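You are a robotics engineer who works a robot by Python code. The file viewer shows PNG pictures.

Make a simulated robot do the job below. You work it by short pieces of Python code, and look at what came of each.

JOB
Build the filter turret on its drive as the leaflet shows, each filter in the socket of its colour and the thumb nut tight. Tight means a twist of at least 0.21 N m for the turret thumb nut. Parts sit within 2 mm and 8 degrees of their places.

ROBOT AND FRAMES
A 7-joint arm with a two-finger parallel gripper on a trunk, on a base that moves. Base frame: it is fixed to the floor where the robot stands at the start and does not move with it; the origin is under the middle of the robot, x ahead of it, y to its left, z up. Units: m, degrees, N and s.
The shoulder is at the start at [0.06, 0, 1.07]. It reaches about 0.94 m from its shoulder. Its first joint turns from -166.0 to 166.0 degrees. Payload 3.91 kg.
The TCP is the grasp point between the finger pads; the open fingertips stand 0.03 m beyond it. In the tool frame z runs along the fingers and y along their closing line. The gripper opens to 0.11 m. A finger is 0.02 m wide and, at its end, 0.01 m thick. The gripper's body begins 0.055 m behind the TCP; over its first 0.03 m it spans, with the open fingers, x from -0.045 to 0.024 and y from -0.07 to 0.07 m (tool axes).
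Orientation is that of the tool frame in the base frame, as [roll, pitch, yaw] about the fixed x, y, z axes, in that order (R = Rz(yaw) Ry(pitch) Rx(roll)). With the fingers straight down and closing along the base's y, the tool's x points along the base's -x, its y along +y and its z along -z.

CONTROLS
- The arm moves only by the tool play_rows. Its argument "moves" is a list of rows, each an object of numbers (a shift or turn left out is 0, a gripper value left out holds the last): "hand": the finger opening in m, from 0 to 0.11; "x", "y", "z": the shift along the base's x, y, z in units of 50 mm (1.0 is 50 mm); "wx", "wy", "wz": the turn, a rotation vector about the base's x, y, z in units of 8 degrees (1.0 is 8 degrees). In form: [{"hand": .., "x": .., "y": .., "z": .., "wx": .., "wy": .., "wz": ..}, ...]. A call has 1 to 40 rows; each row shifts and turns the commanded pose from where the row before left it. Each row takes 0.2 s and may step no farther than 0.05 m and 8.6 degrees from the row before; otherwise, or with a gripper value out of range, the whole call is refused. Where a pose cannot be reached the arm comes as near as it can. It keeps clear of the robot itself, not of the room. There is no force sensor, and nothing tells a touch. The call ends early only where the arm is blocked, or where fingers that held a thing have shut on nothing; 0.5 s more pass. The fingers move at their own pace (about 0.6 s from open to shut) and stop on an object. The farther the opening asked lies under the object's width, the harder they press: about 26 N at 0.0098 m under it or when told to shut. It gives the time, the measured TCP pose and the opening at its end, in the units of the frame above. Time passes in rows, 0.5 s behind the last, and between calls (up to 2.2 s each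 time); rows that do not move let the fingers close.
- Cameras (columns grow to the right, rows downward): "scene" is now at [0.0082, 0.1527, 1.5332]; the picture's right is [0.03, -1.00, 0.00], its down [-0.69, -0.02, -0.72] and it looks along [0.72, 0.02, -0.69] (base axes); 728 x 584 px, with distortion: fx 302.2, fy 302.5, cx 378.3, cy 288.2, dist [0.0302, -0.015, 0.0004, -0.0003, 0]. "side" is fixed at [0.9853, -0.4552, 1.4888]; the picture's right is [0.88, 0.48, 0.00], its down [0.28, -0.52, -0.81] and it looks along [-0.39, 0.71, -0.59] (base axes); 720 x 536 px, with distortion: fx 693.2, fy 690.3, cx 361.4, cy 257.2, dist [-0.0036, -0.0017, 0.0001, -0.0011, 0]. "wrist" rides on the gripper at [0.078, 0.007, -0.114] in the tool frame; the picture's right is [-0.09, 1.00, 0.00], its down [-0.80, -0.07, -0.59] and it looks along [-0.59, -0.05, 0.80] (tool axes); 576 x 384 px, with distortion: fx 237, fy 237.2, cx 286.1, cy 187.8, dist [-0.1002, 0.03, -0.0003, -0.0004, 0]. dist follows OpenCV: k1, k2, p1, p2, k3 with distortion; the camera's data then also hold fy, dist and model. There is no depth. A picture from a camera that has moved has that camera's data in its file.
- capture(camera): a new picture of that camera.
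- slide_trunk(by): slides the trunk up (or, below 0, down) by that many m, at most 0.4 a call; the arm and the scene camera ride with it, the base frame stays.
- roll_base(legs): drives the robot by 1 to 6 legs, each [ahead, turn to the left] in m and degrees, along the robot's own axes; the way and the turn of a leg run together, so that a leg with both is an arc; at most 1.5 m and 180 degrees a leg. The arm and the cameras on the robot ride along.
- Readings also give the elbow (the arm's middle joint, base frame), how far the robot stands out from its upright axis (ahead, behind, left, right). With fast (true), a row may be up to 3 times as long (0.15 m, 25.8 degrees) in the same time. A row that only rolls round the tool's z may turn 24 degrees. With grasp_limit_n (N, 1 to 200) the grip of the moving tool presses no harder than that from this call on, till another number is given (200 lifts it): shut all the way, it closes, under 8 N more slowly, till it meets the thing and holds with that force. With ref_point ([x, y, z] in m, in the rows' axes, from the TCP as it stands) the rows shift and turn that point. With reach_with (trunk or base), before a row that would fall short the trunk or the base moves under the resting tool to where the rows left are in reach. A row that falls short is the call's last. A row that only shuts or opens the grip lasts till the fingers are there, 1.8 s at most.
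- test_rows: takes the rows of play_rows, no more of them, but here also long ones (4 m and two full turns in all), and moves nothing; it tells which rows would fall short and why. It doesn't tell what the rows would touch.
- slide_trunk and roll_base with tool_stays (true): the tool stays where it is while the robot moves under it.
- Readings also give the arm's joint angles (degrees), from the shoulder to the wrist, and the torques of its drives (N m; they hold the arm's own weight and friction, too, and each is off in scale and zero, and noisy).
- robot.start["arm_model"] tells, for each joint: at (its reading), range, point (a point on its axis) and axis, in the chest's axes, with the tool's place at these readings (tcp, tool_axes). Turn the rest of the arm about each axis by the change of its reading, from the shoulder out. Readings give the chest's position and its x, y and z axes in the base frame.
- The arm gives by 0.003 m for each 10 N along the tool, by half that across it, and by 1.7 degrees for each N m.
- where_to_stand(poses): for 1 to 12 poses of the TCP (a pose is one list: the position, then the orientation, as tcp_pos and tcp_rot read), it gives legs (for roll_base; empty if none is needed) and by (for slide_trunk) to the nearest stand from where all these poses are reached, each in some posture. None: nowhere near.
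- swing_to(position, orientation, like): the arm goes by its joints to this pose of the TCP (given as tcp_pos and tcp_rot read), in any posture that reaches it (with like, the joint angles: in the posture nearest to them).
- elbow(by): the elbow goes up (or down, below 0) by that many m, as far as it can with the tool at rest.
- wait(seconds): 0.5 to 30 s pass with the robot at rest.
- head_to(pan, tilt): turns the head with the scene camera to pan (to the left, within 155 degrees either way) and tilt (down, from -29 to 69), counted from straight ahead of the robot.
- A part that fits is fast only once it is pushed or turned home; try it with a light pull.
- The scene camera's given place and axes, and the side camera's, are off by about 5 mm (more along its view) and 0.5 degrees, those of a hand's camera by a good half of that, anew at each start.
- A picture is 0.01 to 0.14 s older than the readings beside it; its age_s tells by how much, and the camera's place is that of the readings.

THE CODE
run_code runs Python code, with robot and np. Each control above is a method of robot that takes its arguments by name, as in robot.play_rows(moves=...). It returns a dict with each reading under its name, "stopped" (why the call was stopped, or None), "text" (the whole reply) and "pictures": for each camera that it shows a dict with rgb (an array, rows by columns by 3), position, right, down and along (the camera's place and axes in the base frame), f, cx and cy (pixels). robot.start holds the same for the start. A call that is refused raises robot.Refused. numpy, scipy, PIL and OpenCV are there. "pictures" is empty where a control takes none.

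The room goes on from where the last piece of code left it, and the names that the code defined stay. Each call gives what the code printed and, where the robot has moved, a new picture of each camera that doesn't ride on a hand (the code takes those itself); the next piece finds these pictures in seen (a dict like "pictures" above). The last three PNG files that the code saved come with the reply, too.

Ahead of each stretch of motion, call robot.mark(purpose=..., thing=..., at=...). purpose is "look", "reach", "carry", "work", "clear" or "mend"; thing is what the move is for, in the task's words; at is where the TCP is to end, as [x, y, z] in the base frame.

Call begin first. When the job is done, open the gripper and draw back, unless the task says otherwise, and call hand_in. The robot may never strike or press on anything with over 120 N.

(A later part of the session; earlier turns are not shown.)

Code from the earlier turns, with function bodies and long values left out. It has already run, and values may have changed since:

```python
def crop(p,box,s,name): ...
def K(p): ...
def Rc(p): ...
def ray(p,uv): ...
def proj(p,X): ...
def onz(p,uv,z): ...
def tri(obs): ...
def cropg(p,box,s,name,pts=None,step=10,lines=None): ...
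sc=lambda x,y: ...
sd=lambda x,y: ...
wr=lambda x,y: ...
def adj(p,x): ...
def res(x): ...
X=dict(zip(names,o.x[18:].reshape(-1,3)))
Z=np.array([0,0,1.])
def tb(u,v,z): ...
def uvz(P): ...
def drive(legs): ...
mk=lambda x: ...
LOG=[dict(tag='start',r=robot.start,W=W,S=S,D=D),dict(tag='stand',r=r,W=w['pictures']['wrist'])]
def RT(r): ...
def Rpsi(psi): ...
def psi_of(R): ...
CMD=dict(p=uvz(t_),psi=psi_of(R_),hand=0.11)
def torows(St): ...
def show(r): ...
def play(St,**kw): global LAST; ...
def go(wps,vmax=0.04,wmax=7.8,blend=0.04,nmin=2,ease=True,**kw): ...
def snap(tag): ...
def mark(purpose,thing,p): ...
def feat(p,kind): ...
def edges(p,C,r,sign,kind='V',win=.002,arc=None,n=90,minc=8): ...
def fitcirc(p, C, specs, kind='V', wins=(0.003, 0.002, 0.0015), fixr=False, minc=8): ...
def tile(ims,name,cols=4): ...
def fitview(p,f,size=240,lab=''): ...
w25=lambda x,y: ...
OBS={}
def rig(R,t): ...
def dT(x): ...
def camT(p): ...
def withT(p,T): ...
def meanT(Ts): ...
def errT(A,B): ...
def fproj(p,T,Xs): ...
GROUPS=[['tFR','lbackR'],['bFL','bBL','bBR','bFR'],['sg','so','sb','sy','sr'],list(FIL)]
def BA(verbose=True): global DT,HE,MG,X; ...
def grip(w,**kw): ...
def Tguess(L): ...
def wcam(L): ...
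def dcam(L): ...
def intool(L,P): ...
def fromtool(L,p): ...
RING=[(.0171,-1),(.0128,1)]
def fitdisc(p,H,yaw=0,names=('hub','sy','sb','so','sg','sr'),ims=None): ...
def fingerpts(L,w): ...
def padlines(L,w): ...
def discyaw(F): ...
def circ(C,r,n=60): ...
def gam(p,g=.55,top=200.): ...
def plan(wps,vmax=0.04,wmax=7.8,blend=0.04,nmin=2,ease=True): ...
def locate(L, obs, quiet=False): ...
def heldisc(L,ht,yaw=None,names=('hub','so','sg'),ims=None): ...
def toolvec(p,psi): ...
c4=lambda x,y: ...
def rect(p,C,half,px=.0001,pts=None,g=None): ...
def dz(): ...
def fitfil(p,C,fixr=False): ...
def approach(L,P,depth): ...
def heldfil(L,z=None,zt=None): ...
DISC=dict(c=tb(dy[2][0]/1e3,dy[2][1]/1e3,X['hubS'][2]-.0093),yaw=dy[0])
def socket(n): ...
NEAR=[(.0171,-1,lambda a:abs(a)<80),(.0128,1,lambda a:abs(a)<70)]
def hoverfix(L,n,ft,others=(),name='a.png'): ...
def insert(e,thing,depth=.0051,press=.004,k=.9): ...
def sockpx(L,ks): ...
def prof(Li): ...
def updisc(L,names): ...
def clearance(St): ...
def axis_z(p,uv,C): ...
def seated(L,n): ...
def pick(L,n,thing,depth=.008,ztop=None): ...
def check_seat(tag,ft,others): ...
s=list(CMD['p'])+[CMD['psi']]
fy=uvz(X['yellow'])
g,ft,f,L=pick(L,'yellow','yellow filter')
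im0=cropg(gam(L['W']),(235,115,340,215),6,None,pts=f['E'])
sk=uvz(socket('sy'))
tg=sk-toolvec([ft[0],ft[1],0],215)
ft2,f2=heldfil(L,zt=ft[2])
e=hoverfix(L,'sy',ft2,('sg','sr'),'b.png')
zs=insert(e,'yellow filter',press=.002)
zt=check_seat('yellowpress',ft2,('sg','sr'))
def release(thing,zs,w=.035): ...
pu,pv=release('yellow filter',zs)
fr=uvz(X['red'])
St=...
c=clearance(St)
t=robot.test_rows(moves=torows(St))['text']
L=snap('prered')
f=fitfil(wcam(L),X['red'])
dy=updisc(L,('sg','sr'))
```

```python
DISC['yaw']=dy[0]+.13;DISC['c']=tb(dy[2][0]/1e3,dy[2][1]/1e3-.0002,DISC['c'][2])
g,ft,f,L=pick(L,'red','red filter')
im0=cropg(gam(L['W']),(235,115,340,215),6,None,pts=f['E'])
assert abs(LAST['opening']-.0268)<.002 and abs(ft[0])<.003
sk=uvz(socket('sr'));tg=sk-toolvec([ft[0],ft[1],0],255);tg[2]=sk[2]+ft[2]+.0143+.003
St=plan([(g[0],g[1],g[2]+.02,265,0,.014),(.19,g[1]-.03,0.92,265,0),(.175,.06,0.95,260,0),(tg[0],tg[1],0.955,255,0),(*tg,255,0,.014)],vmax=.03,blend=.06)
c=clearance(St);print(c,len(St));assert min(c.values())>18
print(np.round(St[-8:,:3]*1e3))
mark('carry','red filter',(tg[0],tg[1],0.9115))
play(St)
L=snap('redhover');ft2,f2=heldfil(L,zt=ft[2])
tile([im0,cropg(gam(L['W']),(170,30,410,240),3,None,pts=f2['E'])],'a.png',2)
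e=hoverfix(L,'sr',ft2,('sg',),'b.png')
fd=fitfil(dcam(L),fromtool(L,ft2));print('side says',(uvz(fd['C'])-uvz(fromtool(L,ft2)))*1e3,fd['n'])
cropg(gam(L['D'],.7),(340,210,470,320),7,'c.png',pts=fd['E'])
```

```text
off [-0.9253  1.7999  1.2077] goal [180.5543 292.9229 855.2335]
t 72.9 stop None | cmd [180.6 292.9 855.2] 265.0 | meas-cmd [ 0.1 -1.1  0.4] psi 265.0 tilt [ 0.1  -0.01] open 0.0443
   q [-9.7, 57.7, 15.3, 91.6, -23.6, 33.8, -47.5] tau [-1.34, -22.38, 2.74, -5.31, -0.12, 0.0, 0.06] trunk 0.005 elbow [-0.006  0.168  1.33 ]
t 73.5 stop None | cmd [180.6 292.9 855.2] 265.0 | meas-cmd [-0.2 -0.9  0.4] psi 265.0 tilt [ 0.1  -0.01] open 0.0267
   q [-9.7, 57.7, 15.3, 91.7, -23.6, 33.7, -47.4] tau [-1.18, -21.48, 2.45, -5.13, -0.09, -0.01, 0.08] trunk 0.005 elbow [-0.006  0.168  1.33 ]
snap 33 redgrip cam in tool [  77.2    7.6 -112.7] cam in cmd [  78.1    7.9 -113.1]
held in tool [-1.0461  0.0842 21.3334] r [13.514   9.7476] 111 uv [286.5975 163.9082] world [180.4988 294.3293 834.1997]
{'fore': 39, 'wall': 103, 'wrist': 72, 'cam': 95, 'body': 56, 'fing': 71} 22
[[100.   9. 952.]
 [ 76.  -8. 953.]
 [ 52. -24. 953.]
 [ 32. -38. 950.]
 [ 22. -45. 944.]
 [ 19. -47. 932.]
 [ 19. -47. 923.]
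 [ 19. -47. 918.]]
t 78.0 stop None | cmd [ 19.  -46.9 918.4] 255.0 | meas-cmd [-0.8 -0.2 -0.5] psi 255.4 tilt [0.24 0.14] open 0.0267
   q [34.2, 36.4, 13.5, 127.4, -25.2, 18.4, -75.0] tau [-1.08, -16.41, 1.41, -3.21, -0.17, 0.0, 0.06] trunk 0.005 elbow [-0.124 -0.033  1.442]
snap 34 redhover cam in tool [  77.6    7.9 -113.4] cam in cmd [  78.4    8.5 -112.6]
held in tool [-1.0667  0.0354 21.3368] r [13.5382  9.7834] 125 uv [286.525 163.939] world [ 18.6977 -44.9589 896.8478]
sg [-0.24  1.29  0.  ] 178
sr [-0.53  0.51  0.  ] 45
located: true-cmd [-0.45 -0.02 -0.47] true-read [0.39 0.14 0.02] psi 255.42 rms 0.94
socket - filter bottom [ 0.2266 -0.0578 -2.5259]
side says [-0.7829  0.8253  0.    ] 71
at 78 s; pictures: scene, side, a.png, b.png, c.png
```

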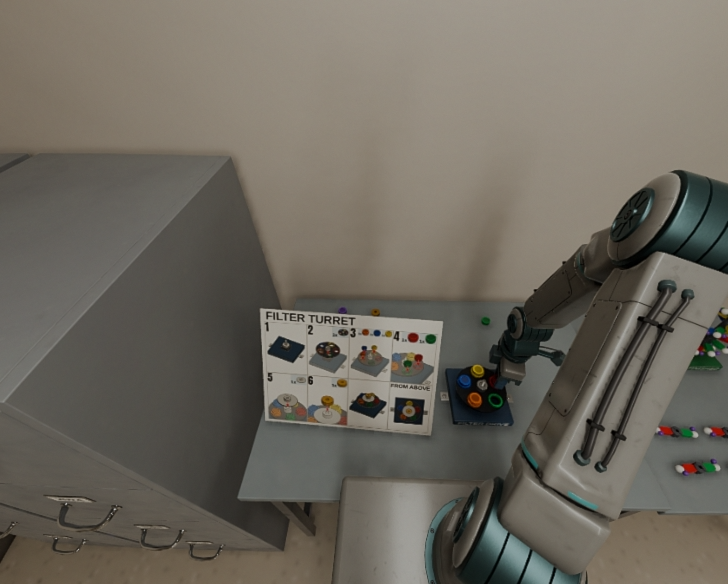

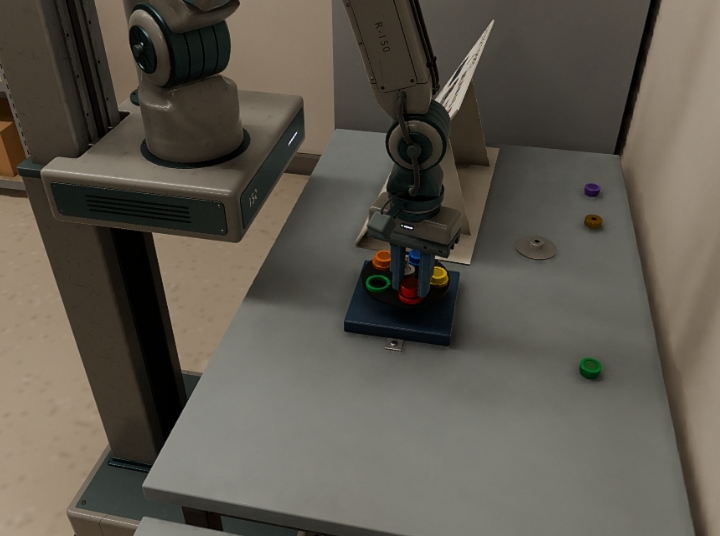

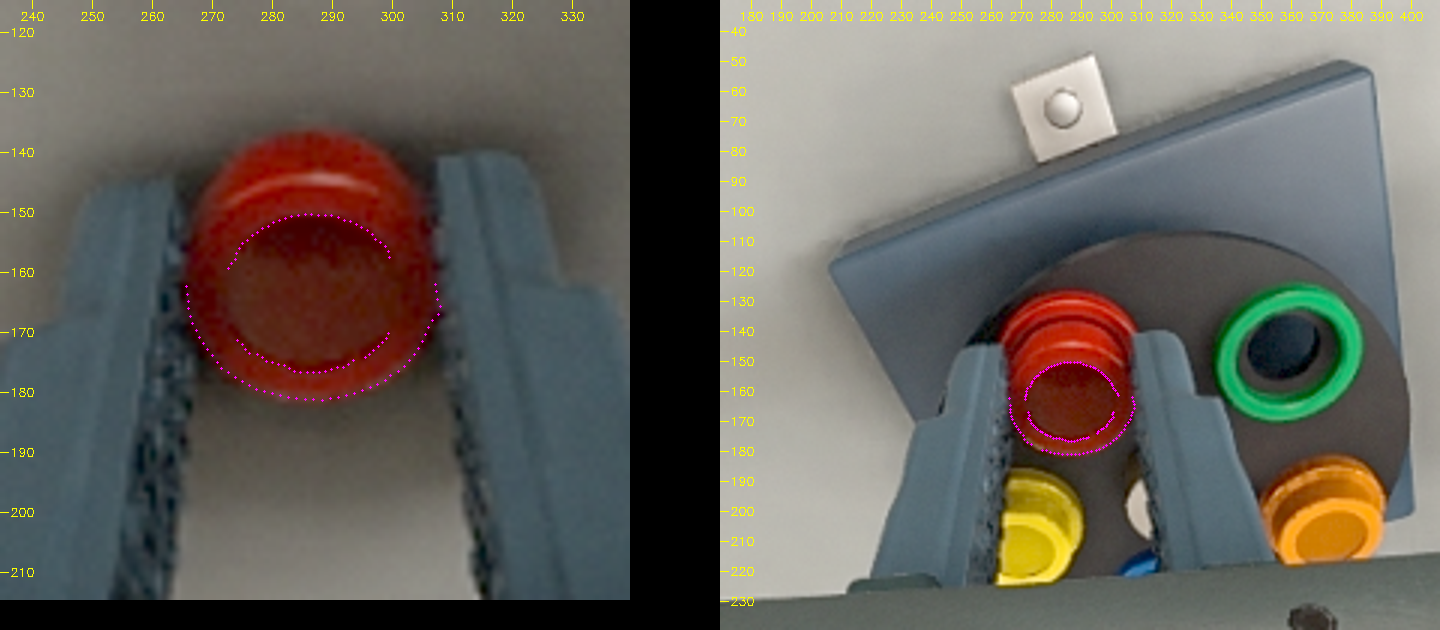

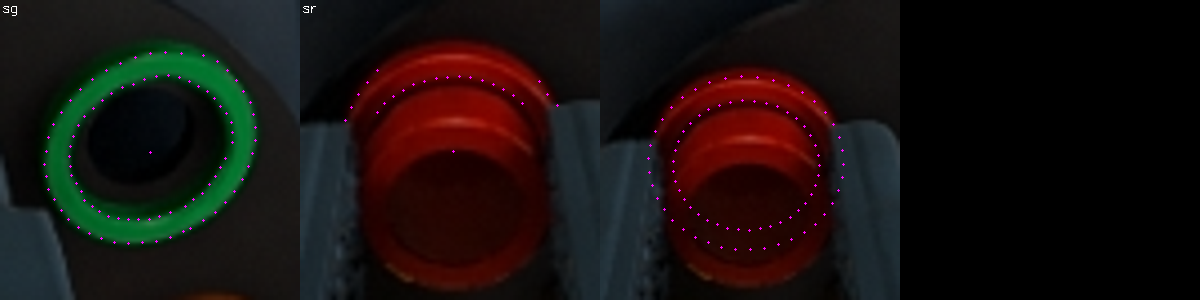

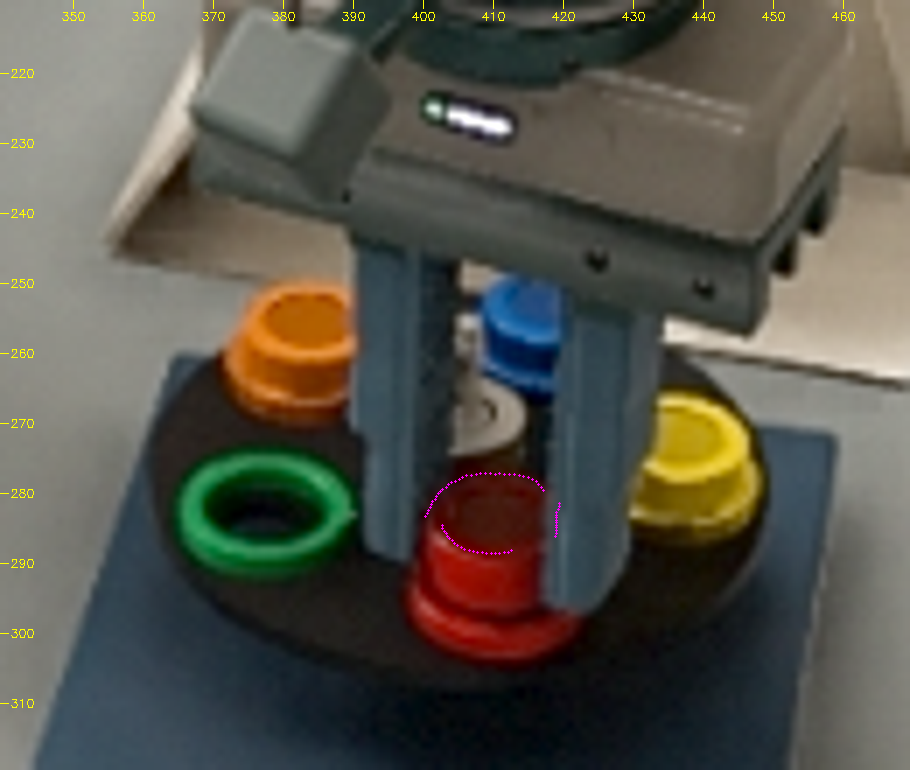

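```python
zs=insert(e+[.0001,0,0],'red filter',press=.002)
zt=check_seat('redpress',ft2,('sg',))
assert zs and zt<.8904
pu,pv=release('red filter',zs)
fg=uvz(X['green'])
St=plan([(pu,pv,0.925,255,0.035,.02),(pu+.01,pv,0.958,250,0.044),(fg[0]-.03,fg[1],0.94,212,0.044),(fg[0],fg[1],0.905,210,0.044),(fg[0],fg[1],0.876,210,0.044)],vmax=.038,blend=.04)
c=clearance(St);print(c,len(St));assert min(c.values())>18
mark('reach','green filter',(fg[0],fg[1],0.8563))
play(St)
L=snap('pregreen')
f=fitfil(wcam(L),X['green']);print(uvz(f['C'])*1e3,fg*1e3,f['r'],f['n'])
cropg(gam(L['W']),(100,0,476,240),2.5,'a.png',step=20,pts=f['E'])
cropg(gam(L['D'],.7),(340,210,470,320),7,'c.png')
fitdisc(dcam(L),X['hubS'],0,names=('sg',))
for k in ('so','sb','sy','sr'): seated(L,k)
```

```text
t 79.2 stop None | cmd [ 19.3 -47.  910.8] 255.0 | meas-cmd [-1.4 -0.   0.9] psi 255.5 tilt [0.27 0.24] open 0.0267
   q [33.7, 37.4, 12.9, 127.2, -25.6, 17.6, -74.7] tau [0.17, -15.87, 1.19, -4.42, -0.09, 0.07, -0.04] trunk 0.005 elbow [-0.123 -0.035  1.441]
t 79.8 stop None | cmd [ 19.3 -47.  908.8] 255.0 | meas-cmd [-0.3  0.2  2.6] psi 255.4 tilt [0.24 0.14] open 0.0267
   q [33.4, 37.5, 12.7, 127.2, -25.6, 17.5, -74.6] tau [-1.17, -13.1, 1.19, -3.14, -0.11, 0.03, 0.07] trunk 0.005 elbow [-0.121 -0.033  1.438]
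snap 35 redpress cam in tool [  78.     8.2 -111.8] cam in cmd [  78.4    8.4 -114.1]
located: true-cmd [-0.35  0.23  1.91] true-read [-0.04  0.07 -0.72] psi 255.41 rms 0.47
top [ 19.2948 -45.6505 889.3473]
held in tool [-1.0468  0.0085 21.3405] r [13.5191  9.7896] 132 uv [286.4807 163.9129] world [ 19.3158 -45.6765 889.3436]
t 80.6 stop None | cmd [ 19.3 -47.  911.3] 255.0 | meas-cmd [-0.1 -0.4  0. ] psi 255.0 tilt [0.15 0.17] open 0.0346
   q [33.5, 37.5, 12.7, 127.1, -25.5, 17.6, -74.5] tau [-1.41, -16.35, 1.07, -3.19, -0.17, -0.02, 0.01] trunk 0.005 elbow [-0.123 -0.035  1.44 ]
{'fore': 126, 'wall': 41, 'wrist': 124, 'cam': 203, 'body': 117, 'fing': 149} 12
t 83.2 stop None | cmd [265.7 -90.1 876. ] 210.0 | meas-cmd [-0.2  0.6  1.2] psi 210.4 tilt [0.09 0.05] open 0.0443
   q [20.5, 63.6, 5.7, 70.0, -7.0, 46.7, -44.0] tau [-1.11, -23.75, 1.02, -6.8, -0.12, 0.1, -0.05] trunk 0.005 elbow [-0.007 -0.023  1.295]
snap 36 pregreen cam in tool [  80.     7.7 -112.5] cam in cmd [  80.2    7.8 -113.6]
[266.7713 -89.7335 834.1989] [265.7383 -90.1131 834.1989] [0.0134 0.0097] 139
   sg [-30.5 -29.9 879.8] d [-0.41 -0.1 ] [17.1 12.8] 173 0.28 [377.28 281.57]
so filter top z 889.9 lateral 0.9 hub top 889.1 120
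sb filter top z 888.6 lateral 0.6 hub top 889.1 129
sy filter top z 889.2 lateral 0.1 hub top 889.1 137
sr filter top z 889.3 lateral 0.6 hub top 889.1 139
at 83 s; pictures: scene, side, b.png, a.png, c.png
```

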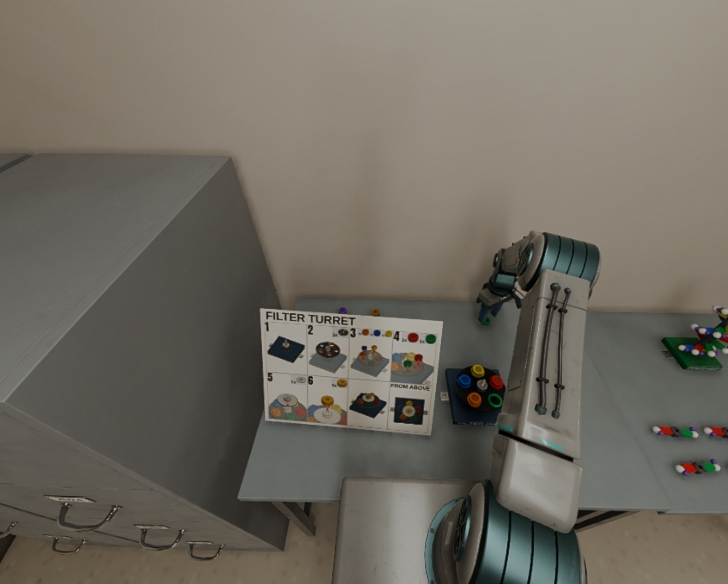

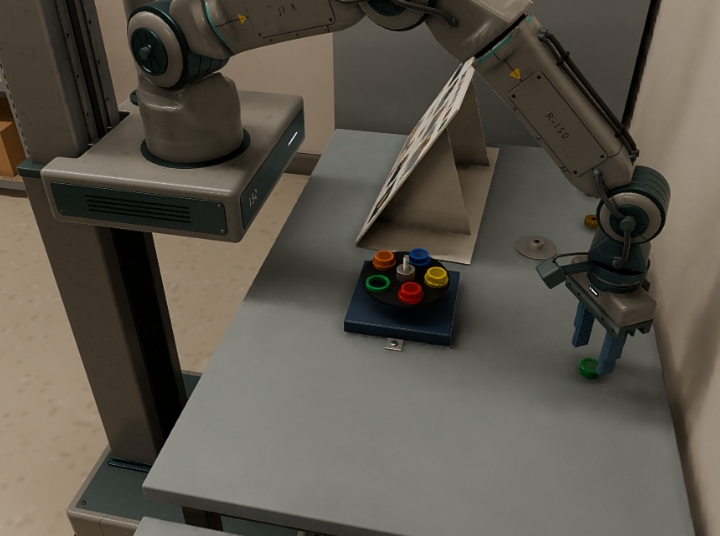

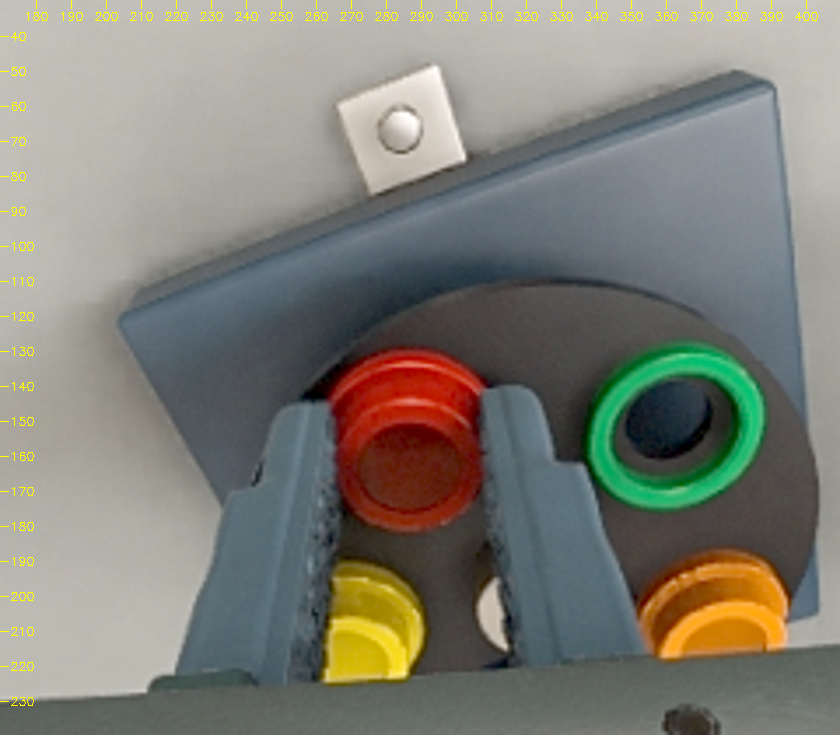

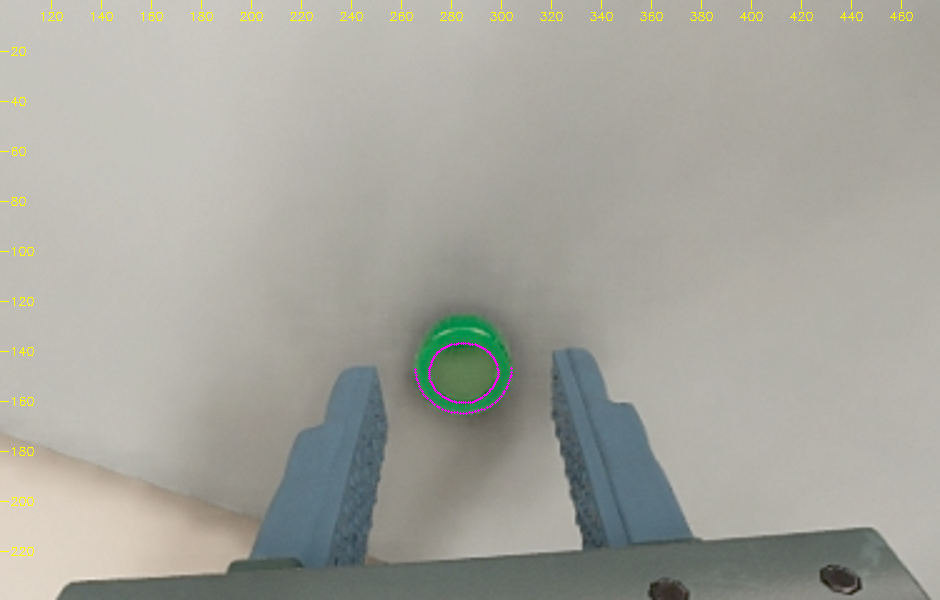

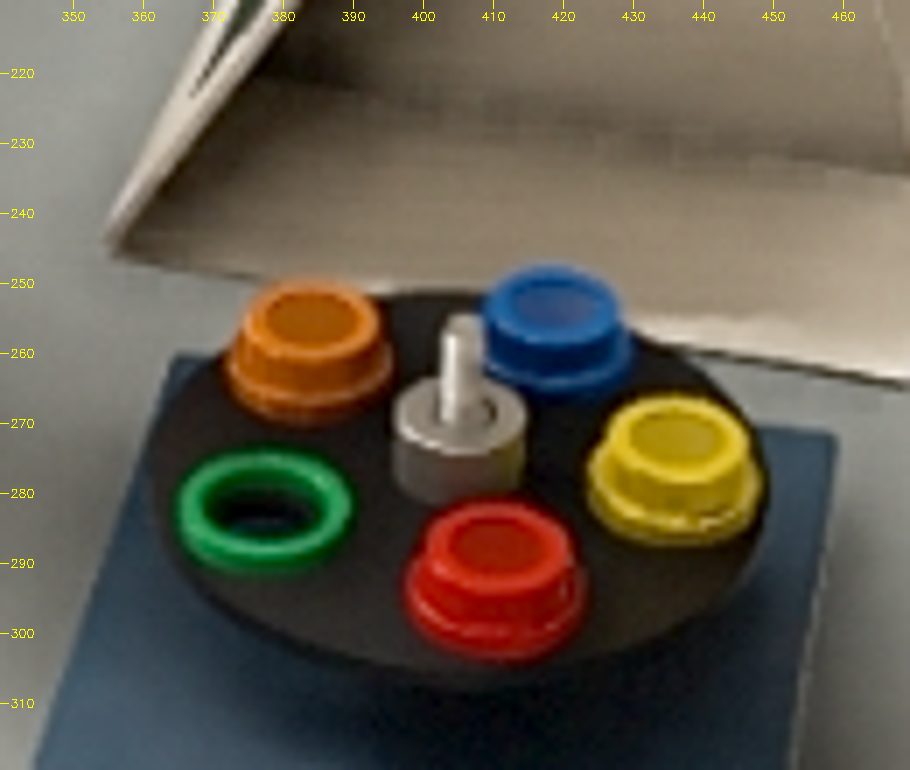

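```python
def filtops(p,ks):
    return {k:fitfil(p,socket(k)+.0093*Z) for k in ks}
FT=filtops(dcam(L),('so','sb','sy','sr'));dy=discyaw(FT);print(dy)
DISC['yaw']=dy[0];DISC['c']=tb(dy[2][0]/1e3,dy[2][1]/1e3-.0002,DISC['c'][2]);print(uvz(socket('sg'))*1e3)
g,ft,f,L=pick(L,'green','green filter')
im0=cropg(gam(L['W']),(235,115,340,215),6,None,pts=f['E'])
assert abs(LAST['opening']-.0268)<.002 and abs(ft[0])<.003
sk=uvz(socket('sg'));tg=sk-toolvec([ft[0],ft[1],0],205);tg[2]=sk[2]+ft[2]+.0143+.004
St=plan([(g[0],g[1],g[2]+.02,210,0,.014),(g[0]-.06,g[1],0.935,210,0),(.06,-.06,0.968,205,0),(tg[0],tg[1],0.968,205,0),(*tg,205,0,.016)],vmax=.03,blend=.04)
c=clearance(St);print(c,len(St));assert min(c.values())>18
print(np.round(St[-8:,:3]*1e3))
mark('carry','green filter',(tg[0],tg[1],0.9115))
play(St)
L=snap('greenhover');ft2,f2=heldfil(L,zt=ft[2])
tile([im0,cropg(gam(L['W']),(170,30,410,240),3,None,pts=f2['E'])],'a.png',2)
p=wcam(L);FW=filtops(p,('so',));fn=fitcirc(p,socket('sg'),NEAR,fixr=True,wins=(.002,.0015))
print('so',(uvz(FW['so']['C'])-uvz(socket('so')))*1e3,'sg',(uvz(fn['C'])-uvz(socket('sg')))*1e3,fn['n'])
locate(L,[(socket('so')+.0093*Z,FW['so']['uv'],.4),(socket('sg'),fn['uv'],.4)])
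e=uvz(socket('sg'))-uvz(fromtool(L,ft2+[0,0,.0143]));print('socket - filter bottom',e*1e3)
p=wcam(L);cropg(gam(p),(250,110,325,185),8,'b.png',pts=proj(p,np.r_[circ(socket('sg'),.0128,40),circ(socket('sg'),.0171,40)]),step=0)
cropg(gam(L['D'],.7),(340,210,470,320),7,'c.png',pts=proj(dcam(L),circ(fromtool(L,ft2),.0138,30)))
```

```text
(np.float64(0.0003954456118677735), np.float64(0.9947908650162608), array([ 5.1086, -3.7977]))
[-30.488  -29.8605 879.7582]
off [-0.5803  0.5798  0.9263] goal [267.1775 -90.1394 855.4579]
t 84.5 stop None | cmd [267.2 -90.1 855.5] 210.0 | meas-cmd [-0.4  1.1  0.1] psi 210.4 tilt [0.09 0.05] open 0.0443
   q [20.3, 66.2, 5.6, 68.6, -7.2, 45.6, -43.9] tau [-1.15, -24.24, 0.89, -6.74, -0.12, 0.03, 0.0] trunk 0.005 elbow [-0.004 -0.022  1.28 ]
t 85.0 stop None | cmd [267.2 -90.1 855.5] 210.0 | meas-cmd [-0.2  0.9 -0.4] psi 210.1 tilt [-0.  0.] open 0.0267
   q [20.3, 66.2, 5.5, 68.5, -7.1, 45.6, -43.7] tau [-0.83, -24.47, 1.1, -6.82, -0.15, 0.05, 0.01] trunk 0.005 elbow [-0.004 -0.022  1.28 ]
snap 37 greengrip cam in tool [  78.     7.2 -113.8] cam in cmd [  77.7    8.  -113.4]
held in tool [-0.2546  0.1481 21.3602] r [13.3985  9.72  ] 119 uv [286.5854 162.8242] world [267.8976 -88.6843 834.1989]
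{'fore': 129, 'wall': 40, 'wrist': 116, 'cam': 179, 'body': 83, 'fing': 119} 19
[[ 57. -58. 966.]
 [ 30. -50. 968.]
 [  3. -41. 968.]
 [-22. -33. 961.]
 [-30. -30. 949.]
 [-31. -30. 934.]
 [-31. -30. 924.]
 [-31. -30. 919.]]
t 89.1 stop None | cmd [-30.7 -30.1 919.4] 205.0 | meas-cmd [-0.6  0.7 -0.7] psi 205.0 tilt [-0.01 -0.22] open 0.0267
   q [24.8, 32.2, 2.4, 136.9, -7.7, 10.9, -40.8] tau [-1.13, -13.58, 0.57, -2.9, -0.07, -0.02, 0.04] trunk 0.005 elbow [-0.132  0.007  1.461]
snap 38 greenhover cam in tool [  78.9    9.  -113.6] cam in cmd [  78.9   10.3 -113. ]
held in tool [-0.2055  0.0992 21.3595] r [13.6329  9.6786] 119 uv [286.5028 162.7652] world [-31.1168 -28.2985 897.7131]
so [0.0452 0.1547 9.3   ] sg [-0.5737 -0.0847  0.    ] 50
located: true-cmd [-0.37  1.68 -0.37] true-read [0.26 0.94 0.35] psi 205.03 rms 0.71
socket - filter bottom [ 0.4013 -1.4852 -3.6337]
at 89 s; pictures: scene, side, a.png, b.png, c.png
```

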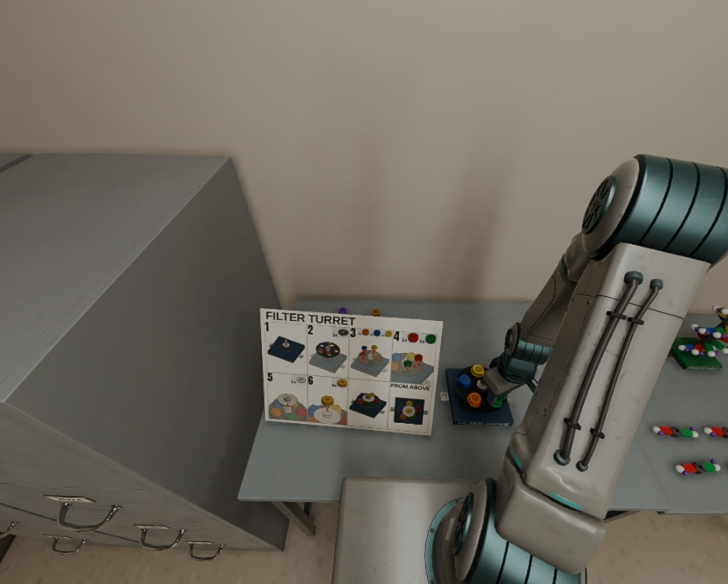

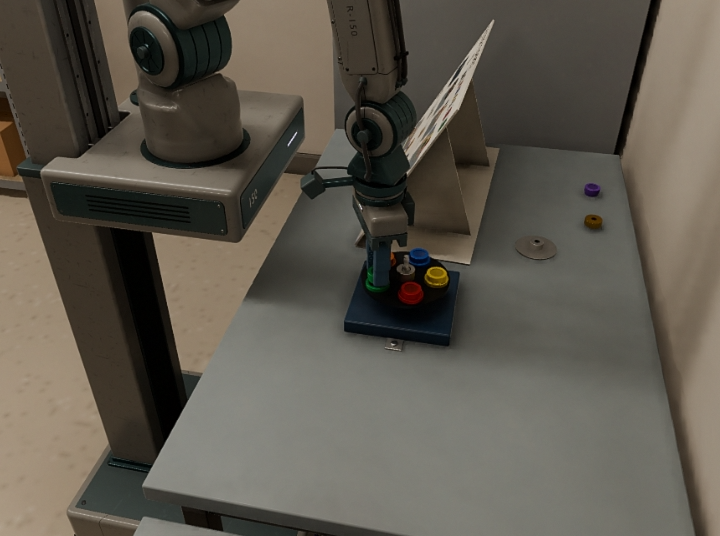

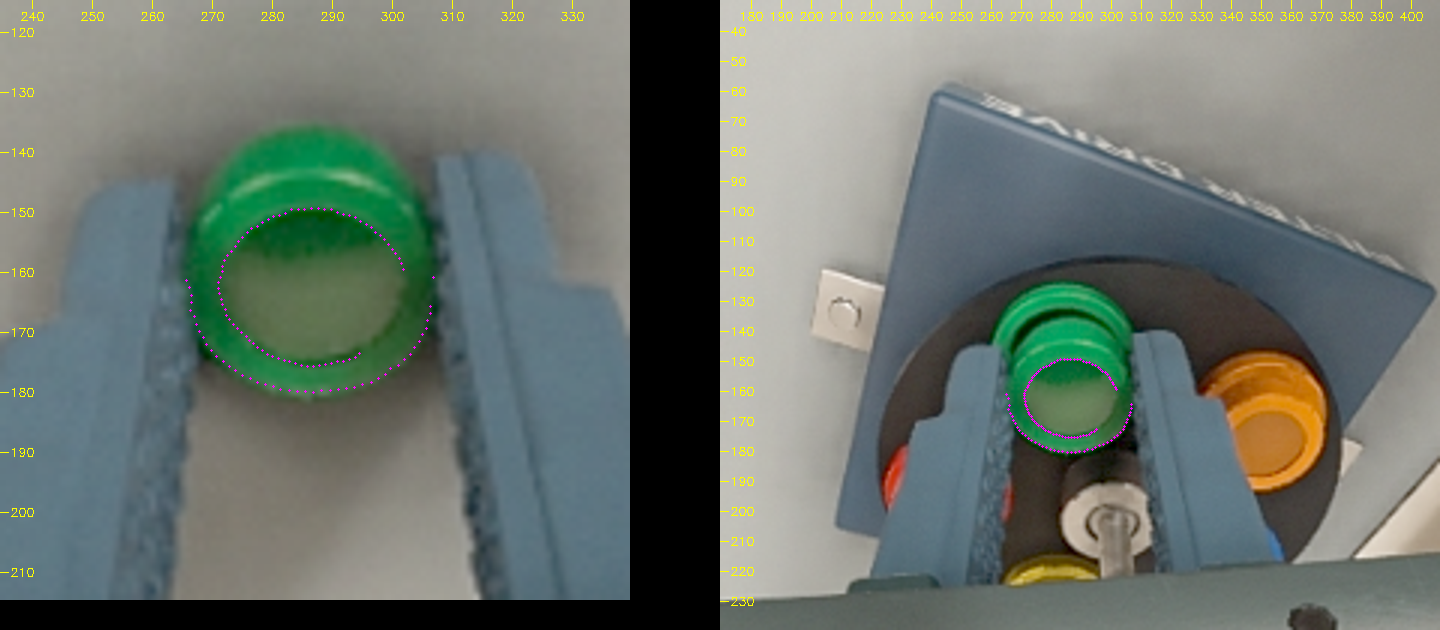

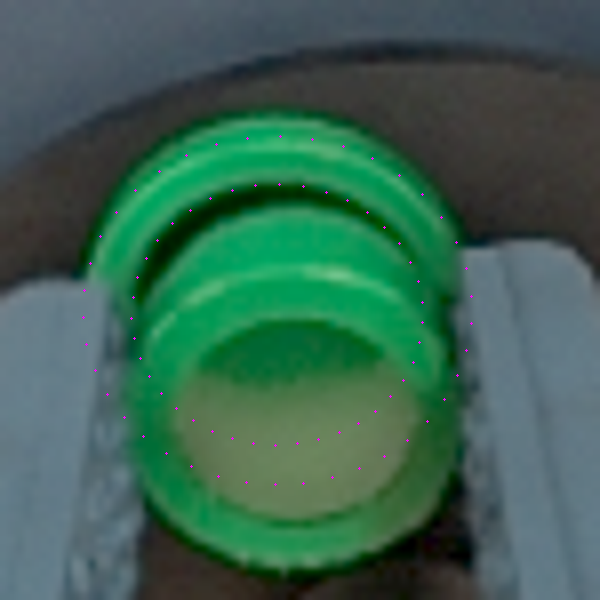

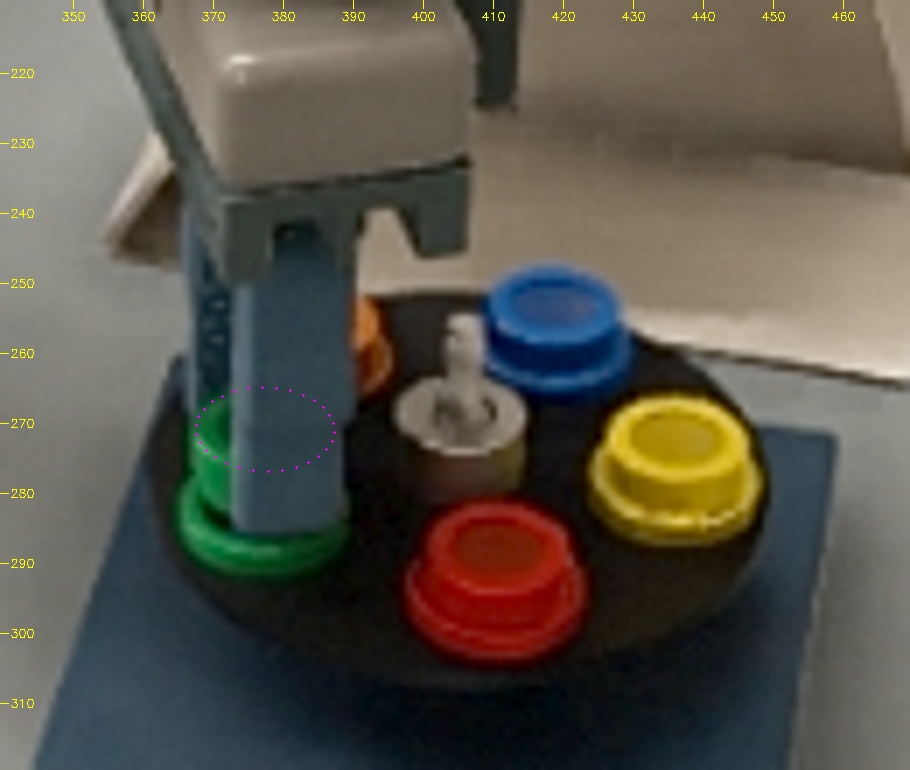

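```python
zs=insert(e,'green filter',press=.002,k=.85)
zt=check_seat('greenpress',ft2,())
assert zs and zt<.8906
pu,pv=release('green filter',zs)
rt=uvz(X['ret'])
St=plan([(pu,pv,0.925,205,0.035,.02),(pu+.004,pv,0.97,208,0.038),(.16,.03,0.96,240,0.038),(rt[0],rt[1],0.92,255,0.038),(rt[0],rt[1],0.874,255,0.038)],vmax=.038,blend=.05)
c=clearance(St);print(c,len(St));print(np.round(St[:7,:3]*1e3));assert min(c.values())>18
mark('reach','retainer plate',(rt[0],rt[1],0.853))
play(St)
L=snap('preret')
cropg(gam(L['W']),(0,0,576,240),2.5,'a.png',step=20)
cropg(gam(L['W'],.7,150.),(220,80,350,200),9,'b.png')
cropg(gam(L['D'],.7),(340,200,620,320),5,'c.png')
for k in ('so','sb','sy','sr','sg'): seated(L,k)
```

```text
t 90.3 stop None | cmd [-30.3 -31.4 910.7] 205.0 | meas-cmd [ 0.6  0.4 -0.1] psi 205.0 tilt [-0.05 -0.13] open 0.0267
   q [24.9, 33.8, 2.2, 136.4, -7.9, 9.9, -40.8] tau [-1.22, -14.51, 0.18, -2.31, -0.1, 0.01, 0.1] trunk 0.005 elbow [-0.123  0.002  1.454]
t 90.8 stop None | cmd [-30.3 -31.4 908.7] 205.0 | meas-cmd [0.4 0.5 1.4] psi 205.0 tilt [-0.05 -0.13] open 0.0267
   q [24.9, 33.9, 2.2, 136.4, -7.9, 9.8, -40.8] tau [-0.73, -12.53, 1.03, -2.34, -0.16, -0.01, -0.04] trunk 0.005 elbow [-0.121  0.002  1.457]
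snap 39 greenpress cam in tool [  78.     7.5 -113.1] cam in cmd [  77.3    8.  -114.6]
top [-28.9021 -30.3947 888.93  ]
held in tool [-0.2415  0.058  21.3591] r [13.5279  9.6951] 123 uv [286.4441 162.8189] world [-28.8521 -30.4168 888.9304]
t 91.5 stop None | cmd [-30.3 -31.4 911.2] 205.0 | meas-cmd [1.  0.9 0.4] psi 205.0 tilt [-0.05 -0.13] open 0.0346
   q [24.9, 33.7, 2.3, 136.2, -7.8, 10.1, -40.8] tau [-1.4, -14.67, 0.63, -2.46, -0.13, 0.1, 0.06] trunk 0.005 elbow [-0.123  0.004  1.455]
{'fore': 67, 'wall': 92, 'wrist': 75, 'cam': 91, 'body': 48, 'fing': 62} 15
[[-30. -31. 911.]
 [-30. -31. 919.]
 [-29. -31. 940.]
 [ -8. -25. 966.]
 [ 27. -14. 967.]
 [ 63.  -2. 965.]
 [ 98.  10. 963.]]
t 94.7 stop None | cmd [197.1 189.3 874. ] 255.0 | meas-cmd [ 0.7 -1.6  0.7] psi 255.1 tilt [-0.05  0.22] open 0.0373
   q [1.0, 54.5, 14.4, 94.6, -21.1, 33.5, -50.3] tau [-0.98, -20.98, 1.7, -5.0, -0.19, -0.01, 0.08] trunk 0.005 elbow [-0.012  0.103  1.351]
snap 40 preret cam in tool [  76.5    9.7 -112.1] cam in cmd [  78.3    8.3 -112.5]
so filter top z 888.7 lateral 0.4 hub top 889.1 124
sb filter top z 889.0 lateral 1.0 hub top 889.1 128
sy filter top z 890.3 lateral 0.1 hub top 889.1 66
sr filter top z 889.4 lateral 0.8 hub top 889.1 139
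sg filter top z 888.9 lateral 1.0 hub top 889.1 138
at 95 s; pictures: scene, side, a.png, b.png, c.png
```

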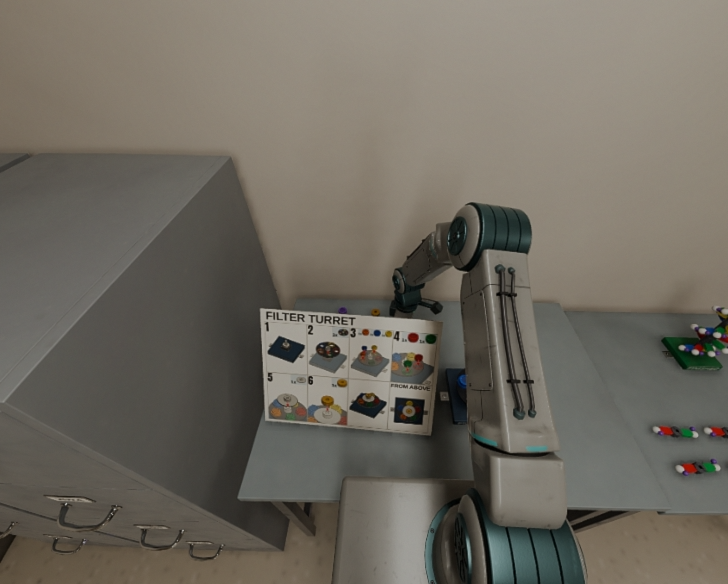

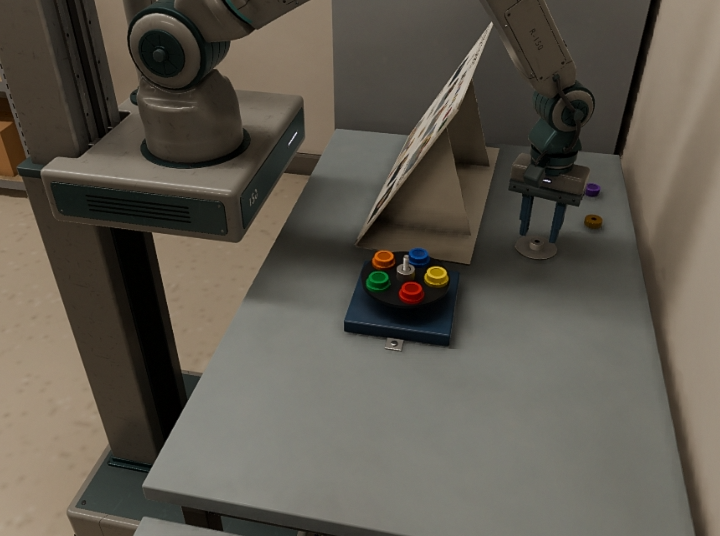

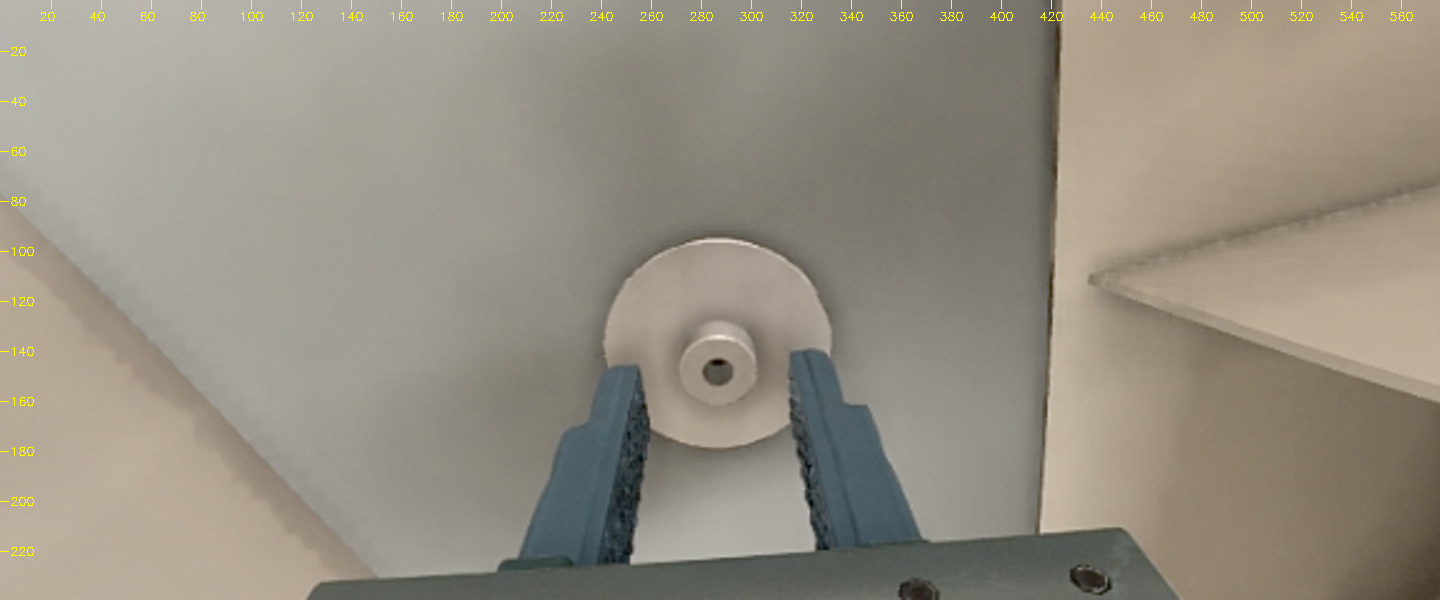

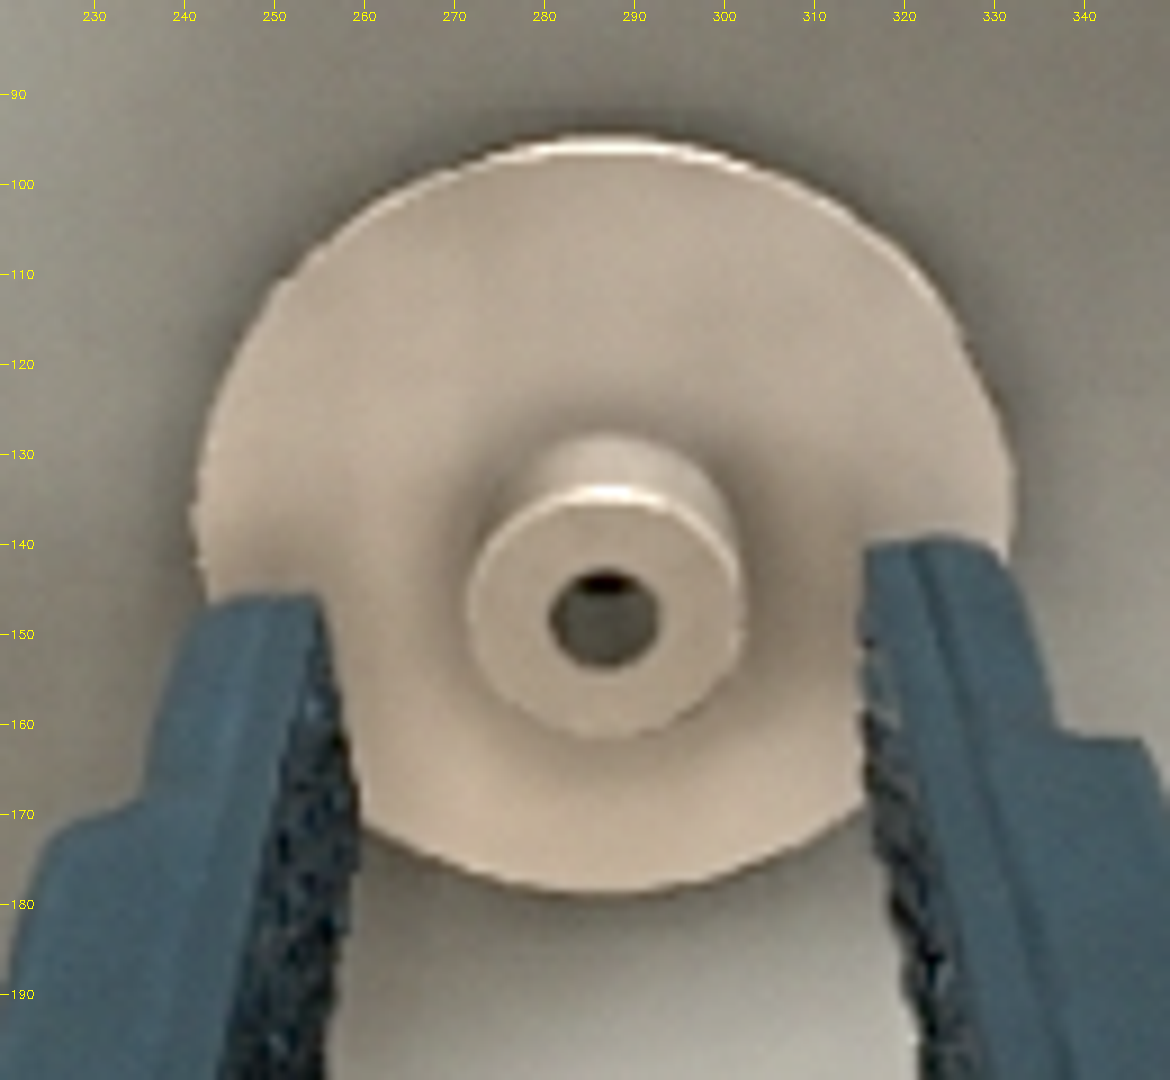

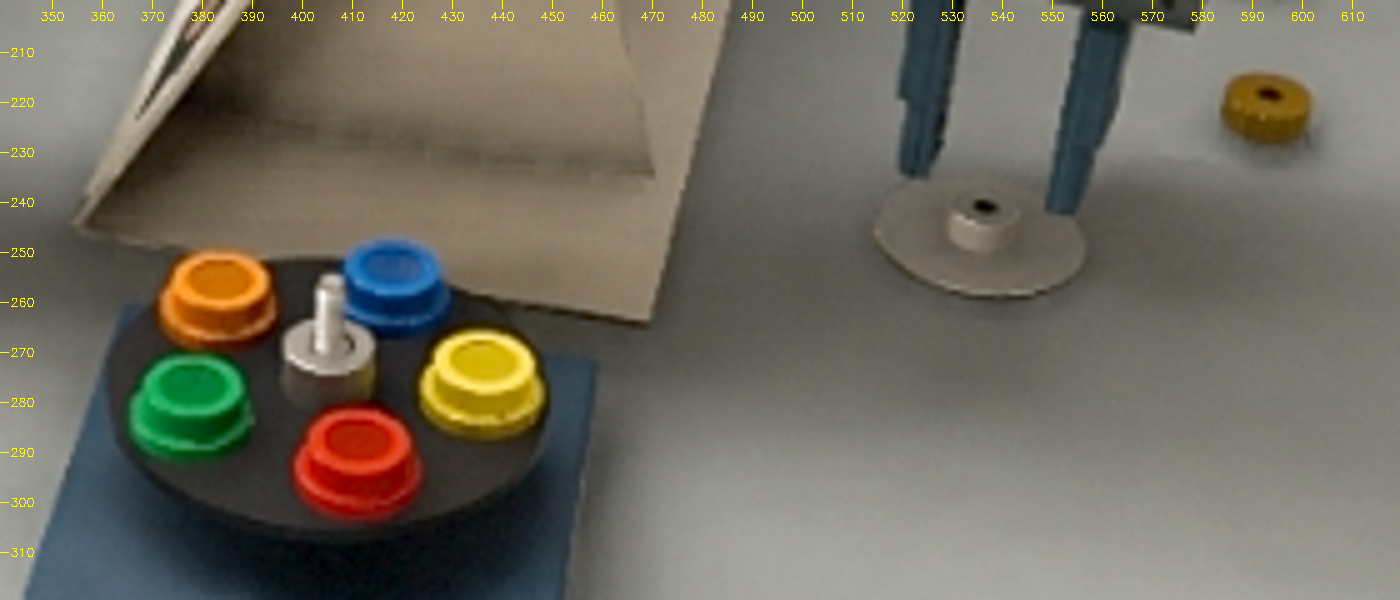

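```python
ims=[]
def hole(p,C,r=.0043): return fitcirc(p,C,[(r,1)],kind='V',wins=(.002,.0015,.001))
fh=hole(wcam(L),X['ret']);print('hole',uvz(fh['C'])*1e3,fh['r'],fh['n']);ims.append(fitview(wcam(L),fh,200))
OBS['W',40]=dict(ret=(fh['uv'],.2))
for c,i in [('D',0),('W',1),('W',2),('W',0)]:
    for n in ('ret','nut'):
        if n in OBS[c,i]:
            p=wcam(LOG[i]) if c=='W' else dcam(LOG[i]);f=hole(p,X[n]);print(c,i,n,np.round(f['uv']-OBS[c,i][n][0],2),f['r'],f['n']);OBS[c,i][n]=(f['uv'],.25);ims.append(fitview(p,f,200))
p=wcam(LOG[32]);f=hole(p,onz(p,w25(334,384),X['nut'][2]));print('nut',uvz(f['C'])*1e3,f['r']);ims.append(fitview(p,f,200))
OBS['W',32]=dict(nut=(f['uv'],.2),red=(fitfil(p,X['red'])['uv'],.25))
for i in (26,27,30,31):
    p=wcam(LOG[i]);c=np.round(proj(p,X['shaft']));ims.append(cropg(p,(c[0]-12,c[1]-12,c[0]+13,c[1]+13),8,None,pts=proj(p,circ(X['shaft'],.0032,16)),step=0))
for i,n in [(24,'blue'),(28,'yellow'),(36,'green')]: OBS['W',i]={n:(fitfil(wcam(LOG[i]),X[n])['uv'],.25)}
for i,ks in [(26,('sy','sr')),(30,('sr',)),(34,('sg',)),(16,('sg',))]:
    OBS['W',i]={};OBS['D',i]={}
    for k in ks:
        n=f'{k}_{i}';X[n]=socket(k).copy()
        OBS['W',i][n]=(fitcirc(wcam(LOG[i]),X[n],RING,fixr=True)['uv'],.3);OBS['D',i][n]=(fitcirc(dcam(LOG[i]),X[n],RING,fixr=True)['uv'],.2);GROUPS[-1].append(n)
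X['screwR']=onz(wcam(LOG[5]),w25(904,214),.824)
for i in (1,2,3,5,34,38):
    p=wcam(LOG[i]);c=np.round(proj(p,X['screwR']));ims.append(cropg(p,(c[0]-12,c[1]-12,c[0]+13,c[1]+13),8,None,pts=proj(p,circ(X['screwR'],.004,16)),step=0))
tile(ims,'a.png',7)
BA(False)
for n in ['shaft','hubS','ret','nut','orange','soS']: print(n,np.round(uvz(X[n])*1e3,2))
p=wcam(L)
for z in (.820,.822,.824):
    f=fitcirc(p,np.r_[X['ret'][:2],z],[(.035,-1)],kind='RB',minc=1);print(z,(uvz(f['C'])-uvz(X['ret']))*1e3,f['r'],f['n'])
for h in (.008,.009,.010,.011): print(h,proj(p,circ(X['ret']-h*Z,.0109,360))[:,1].min())
print(proj(p,circ(X['ret'],.0109,360)).min(0),proj(p,circ(X['ret'],.0109,360)).max(0))
```

```text
hole [197.0296 190.4673 832.2395] [0.0044] 90
D 0 ret [-0.06 -0.37] [0.0039] 90
D 0 nut [ 0.22 -0.31] [0.004] 90
W 1 ret [ 0.1  -0.05] [0.004] 90
W 2 ret [-0.06 -0.02] [0.0043] 90
W 2 nut [ 0.03 -0.12] [0.0039] 90
W 0 ret [0.14 0.68] [0.0045] 90
W 0 nut [-0.19  0.16] [0.0043] 90
nut [293.159  278.4368 834.0554] [0.0042]
cost 67.9 HE [  78.0522    6.3998 -110.2971] corr [-1.4698 -0.5099  2.6062 -0.3426  0.0882  0.3093] +- [0.2231 0.2652 0.592  0.0833 0.0652 0.057 ] 
 D [ 1.3242  4.3261  1.4547  0.1183  0.0968 -0.0461] pad [-0.3367  0.8104]
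shaft [  4.87  -3.58 911.98]
hubS [  5.42  -3.75 889.32]
ret [197.02 189.5  833.08]
nut [293.4  278.01 834.12]
orange [ 129.58 -109.71  834.45]
soS [-30.45  22.17 880.2 ]
0.82 [  0.0115   0.5582 -13.0831] [0.0345] 67
0.822 [ -0.302   -0.3083 -11.0831] [0.0341] 70
0.824 [-0.6213 -1.0591 -9.0831] [0.0338] 71
0.008 129.6203692812863
0.009 129.06192844730387
0.01 128.5089252370438
0.011 127.96128223518019
[271.4075 134.2934] [302.0141 161.6937]
at 95 s; pictures: a.png
```

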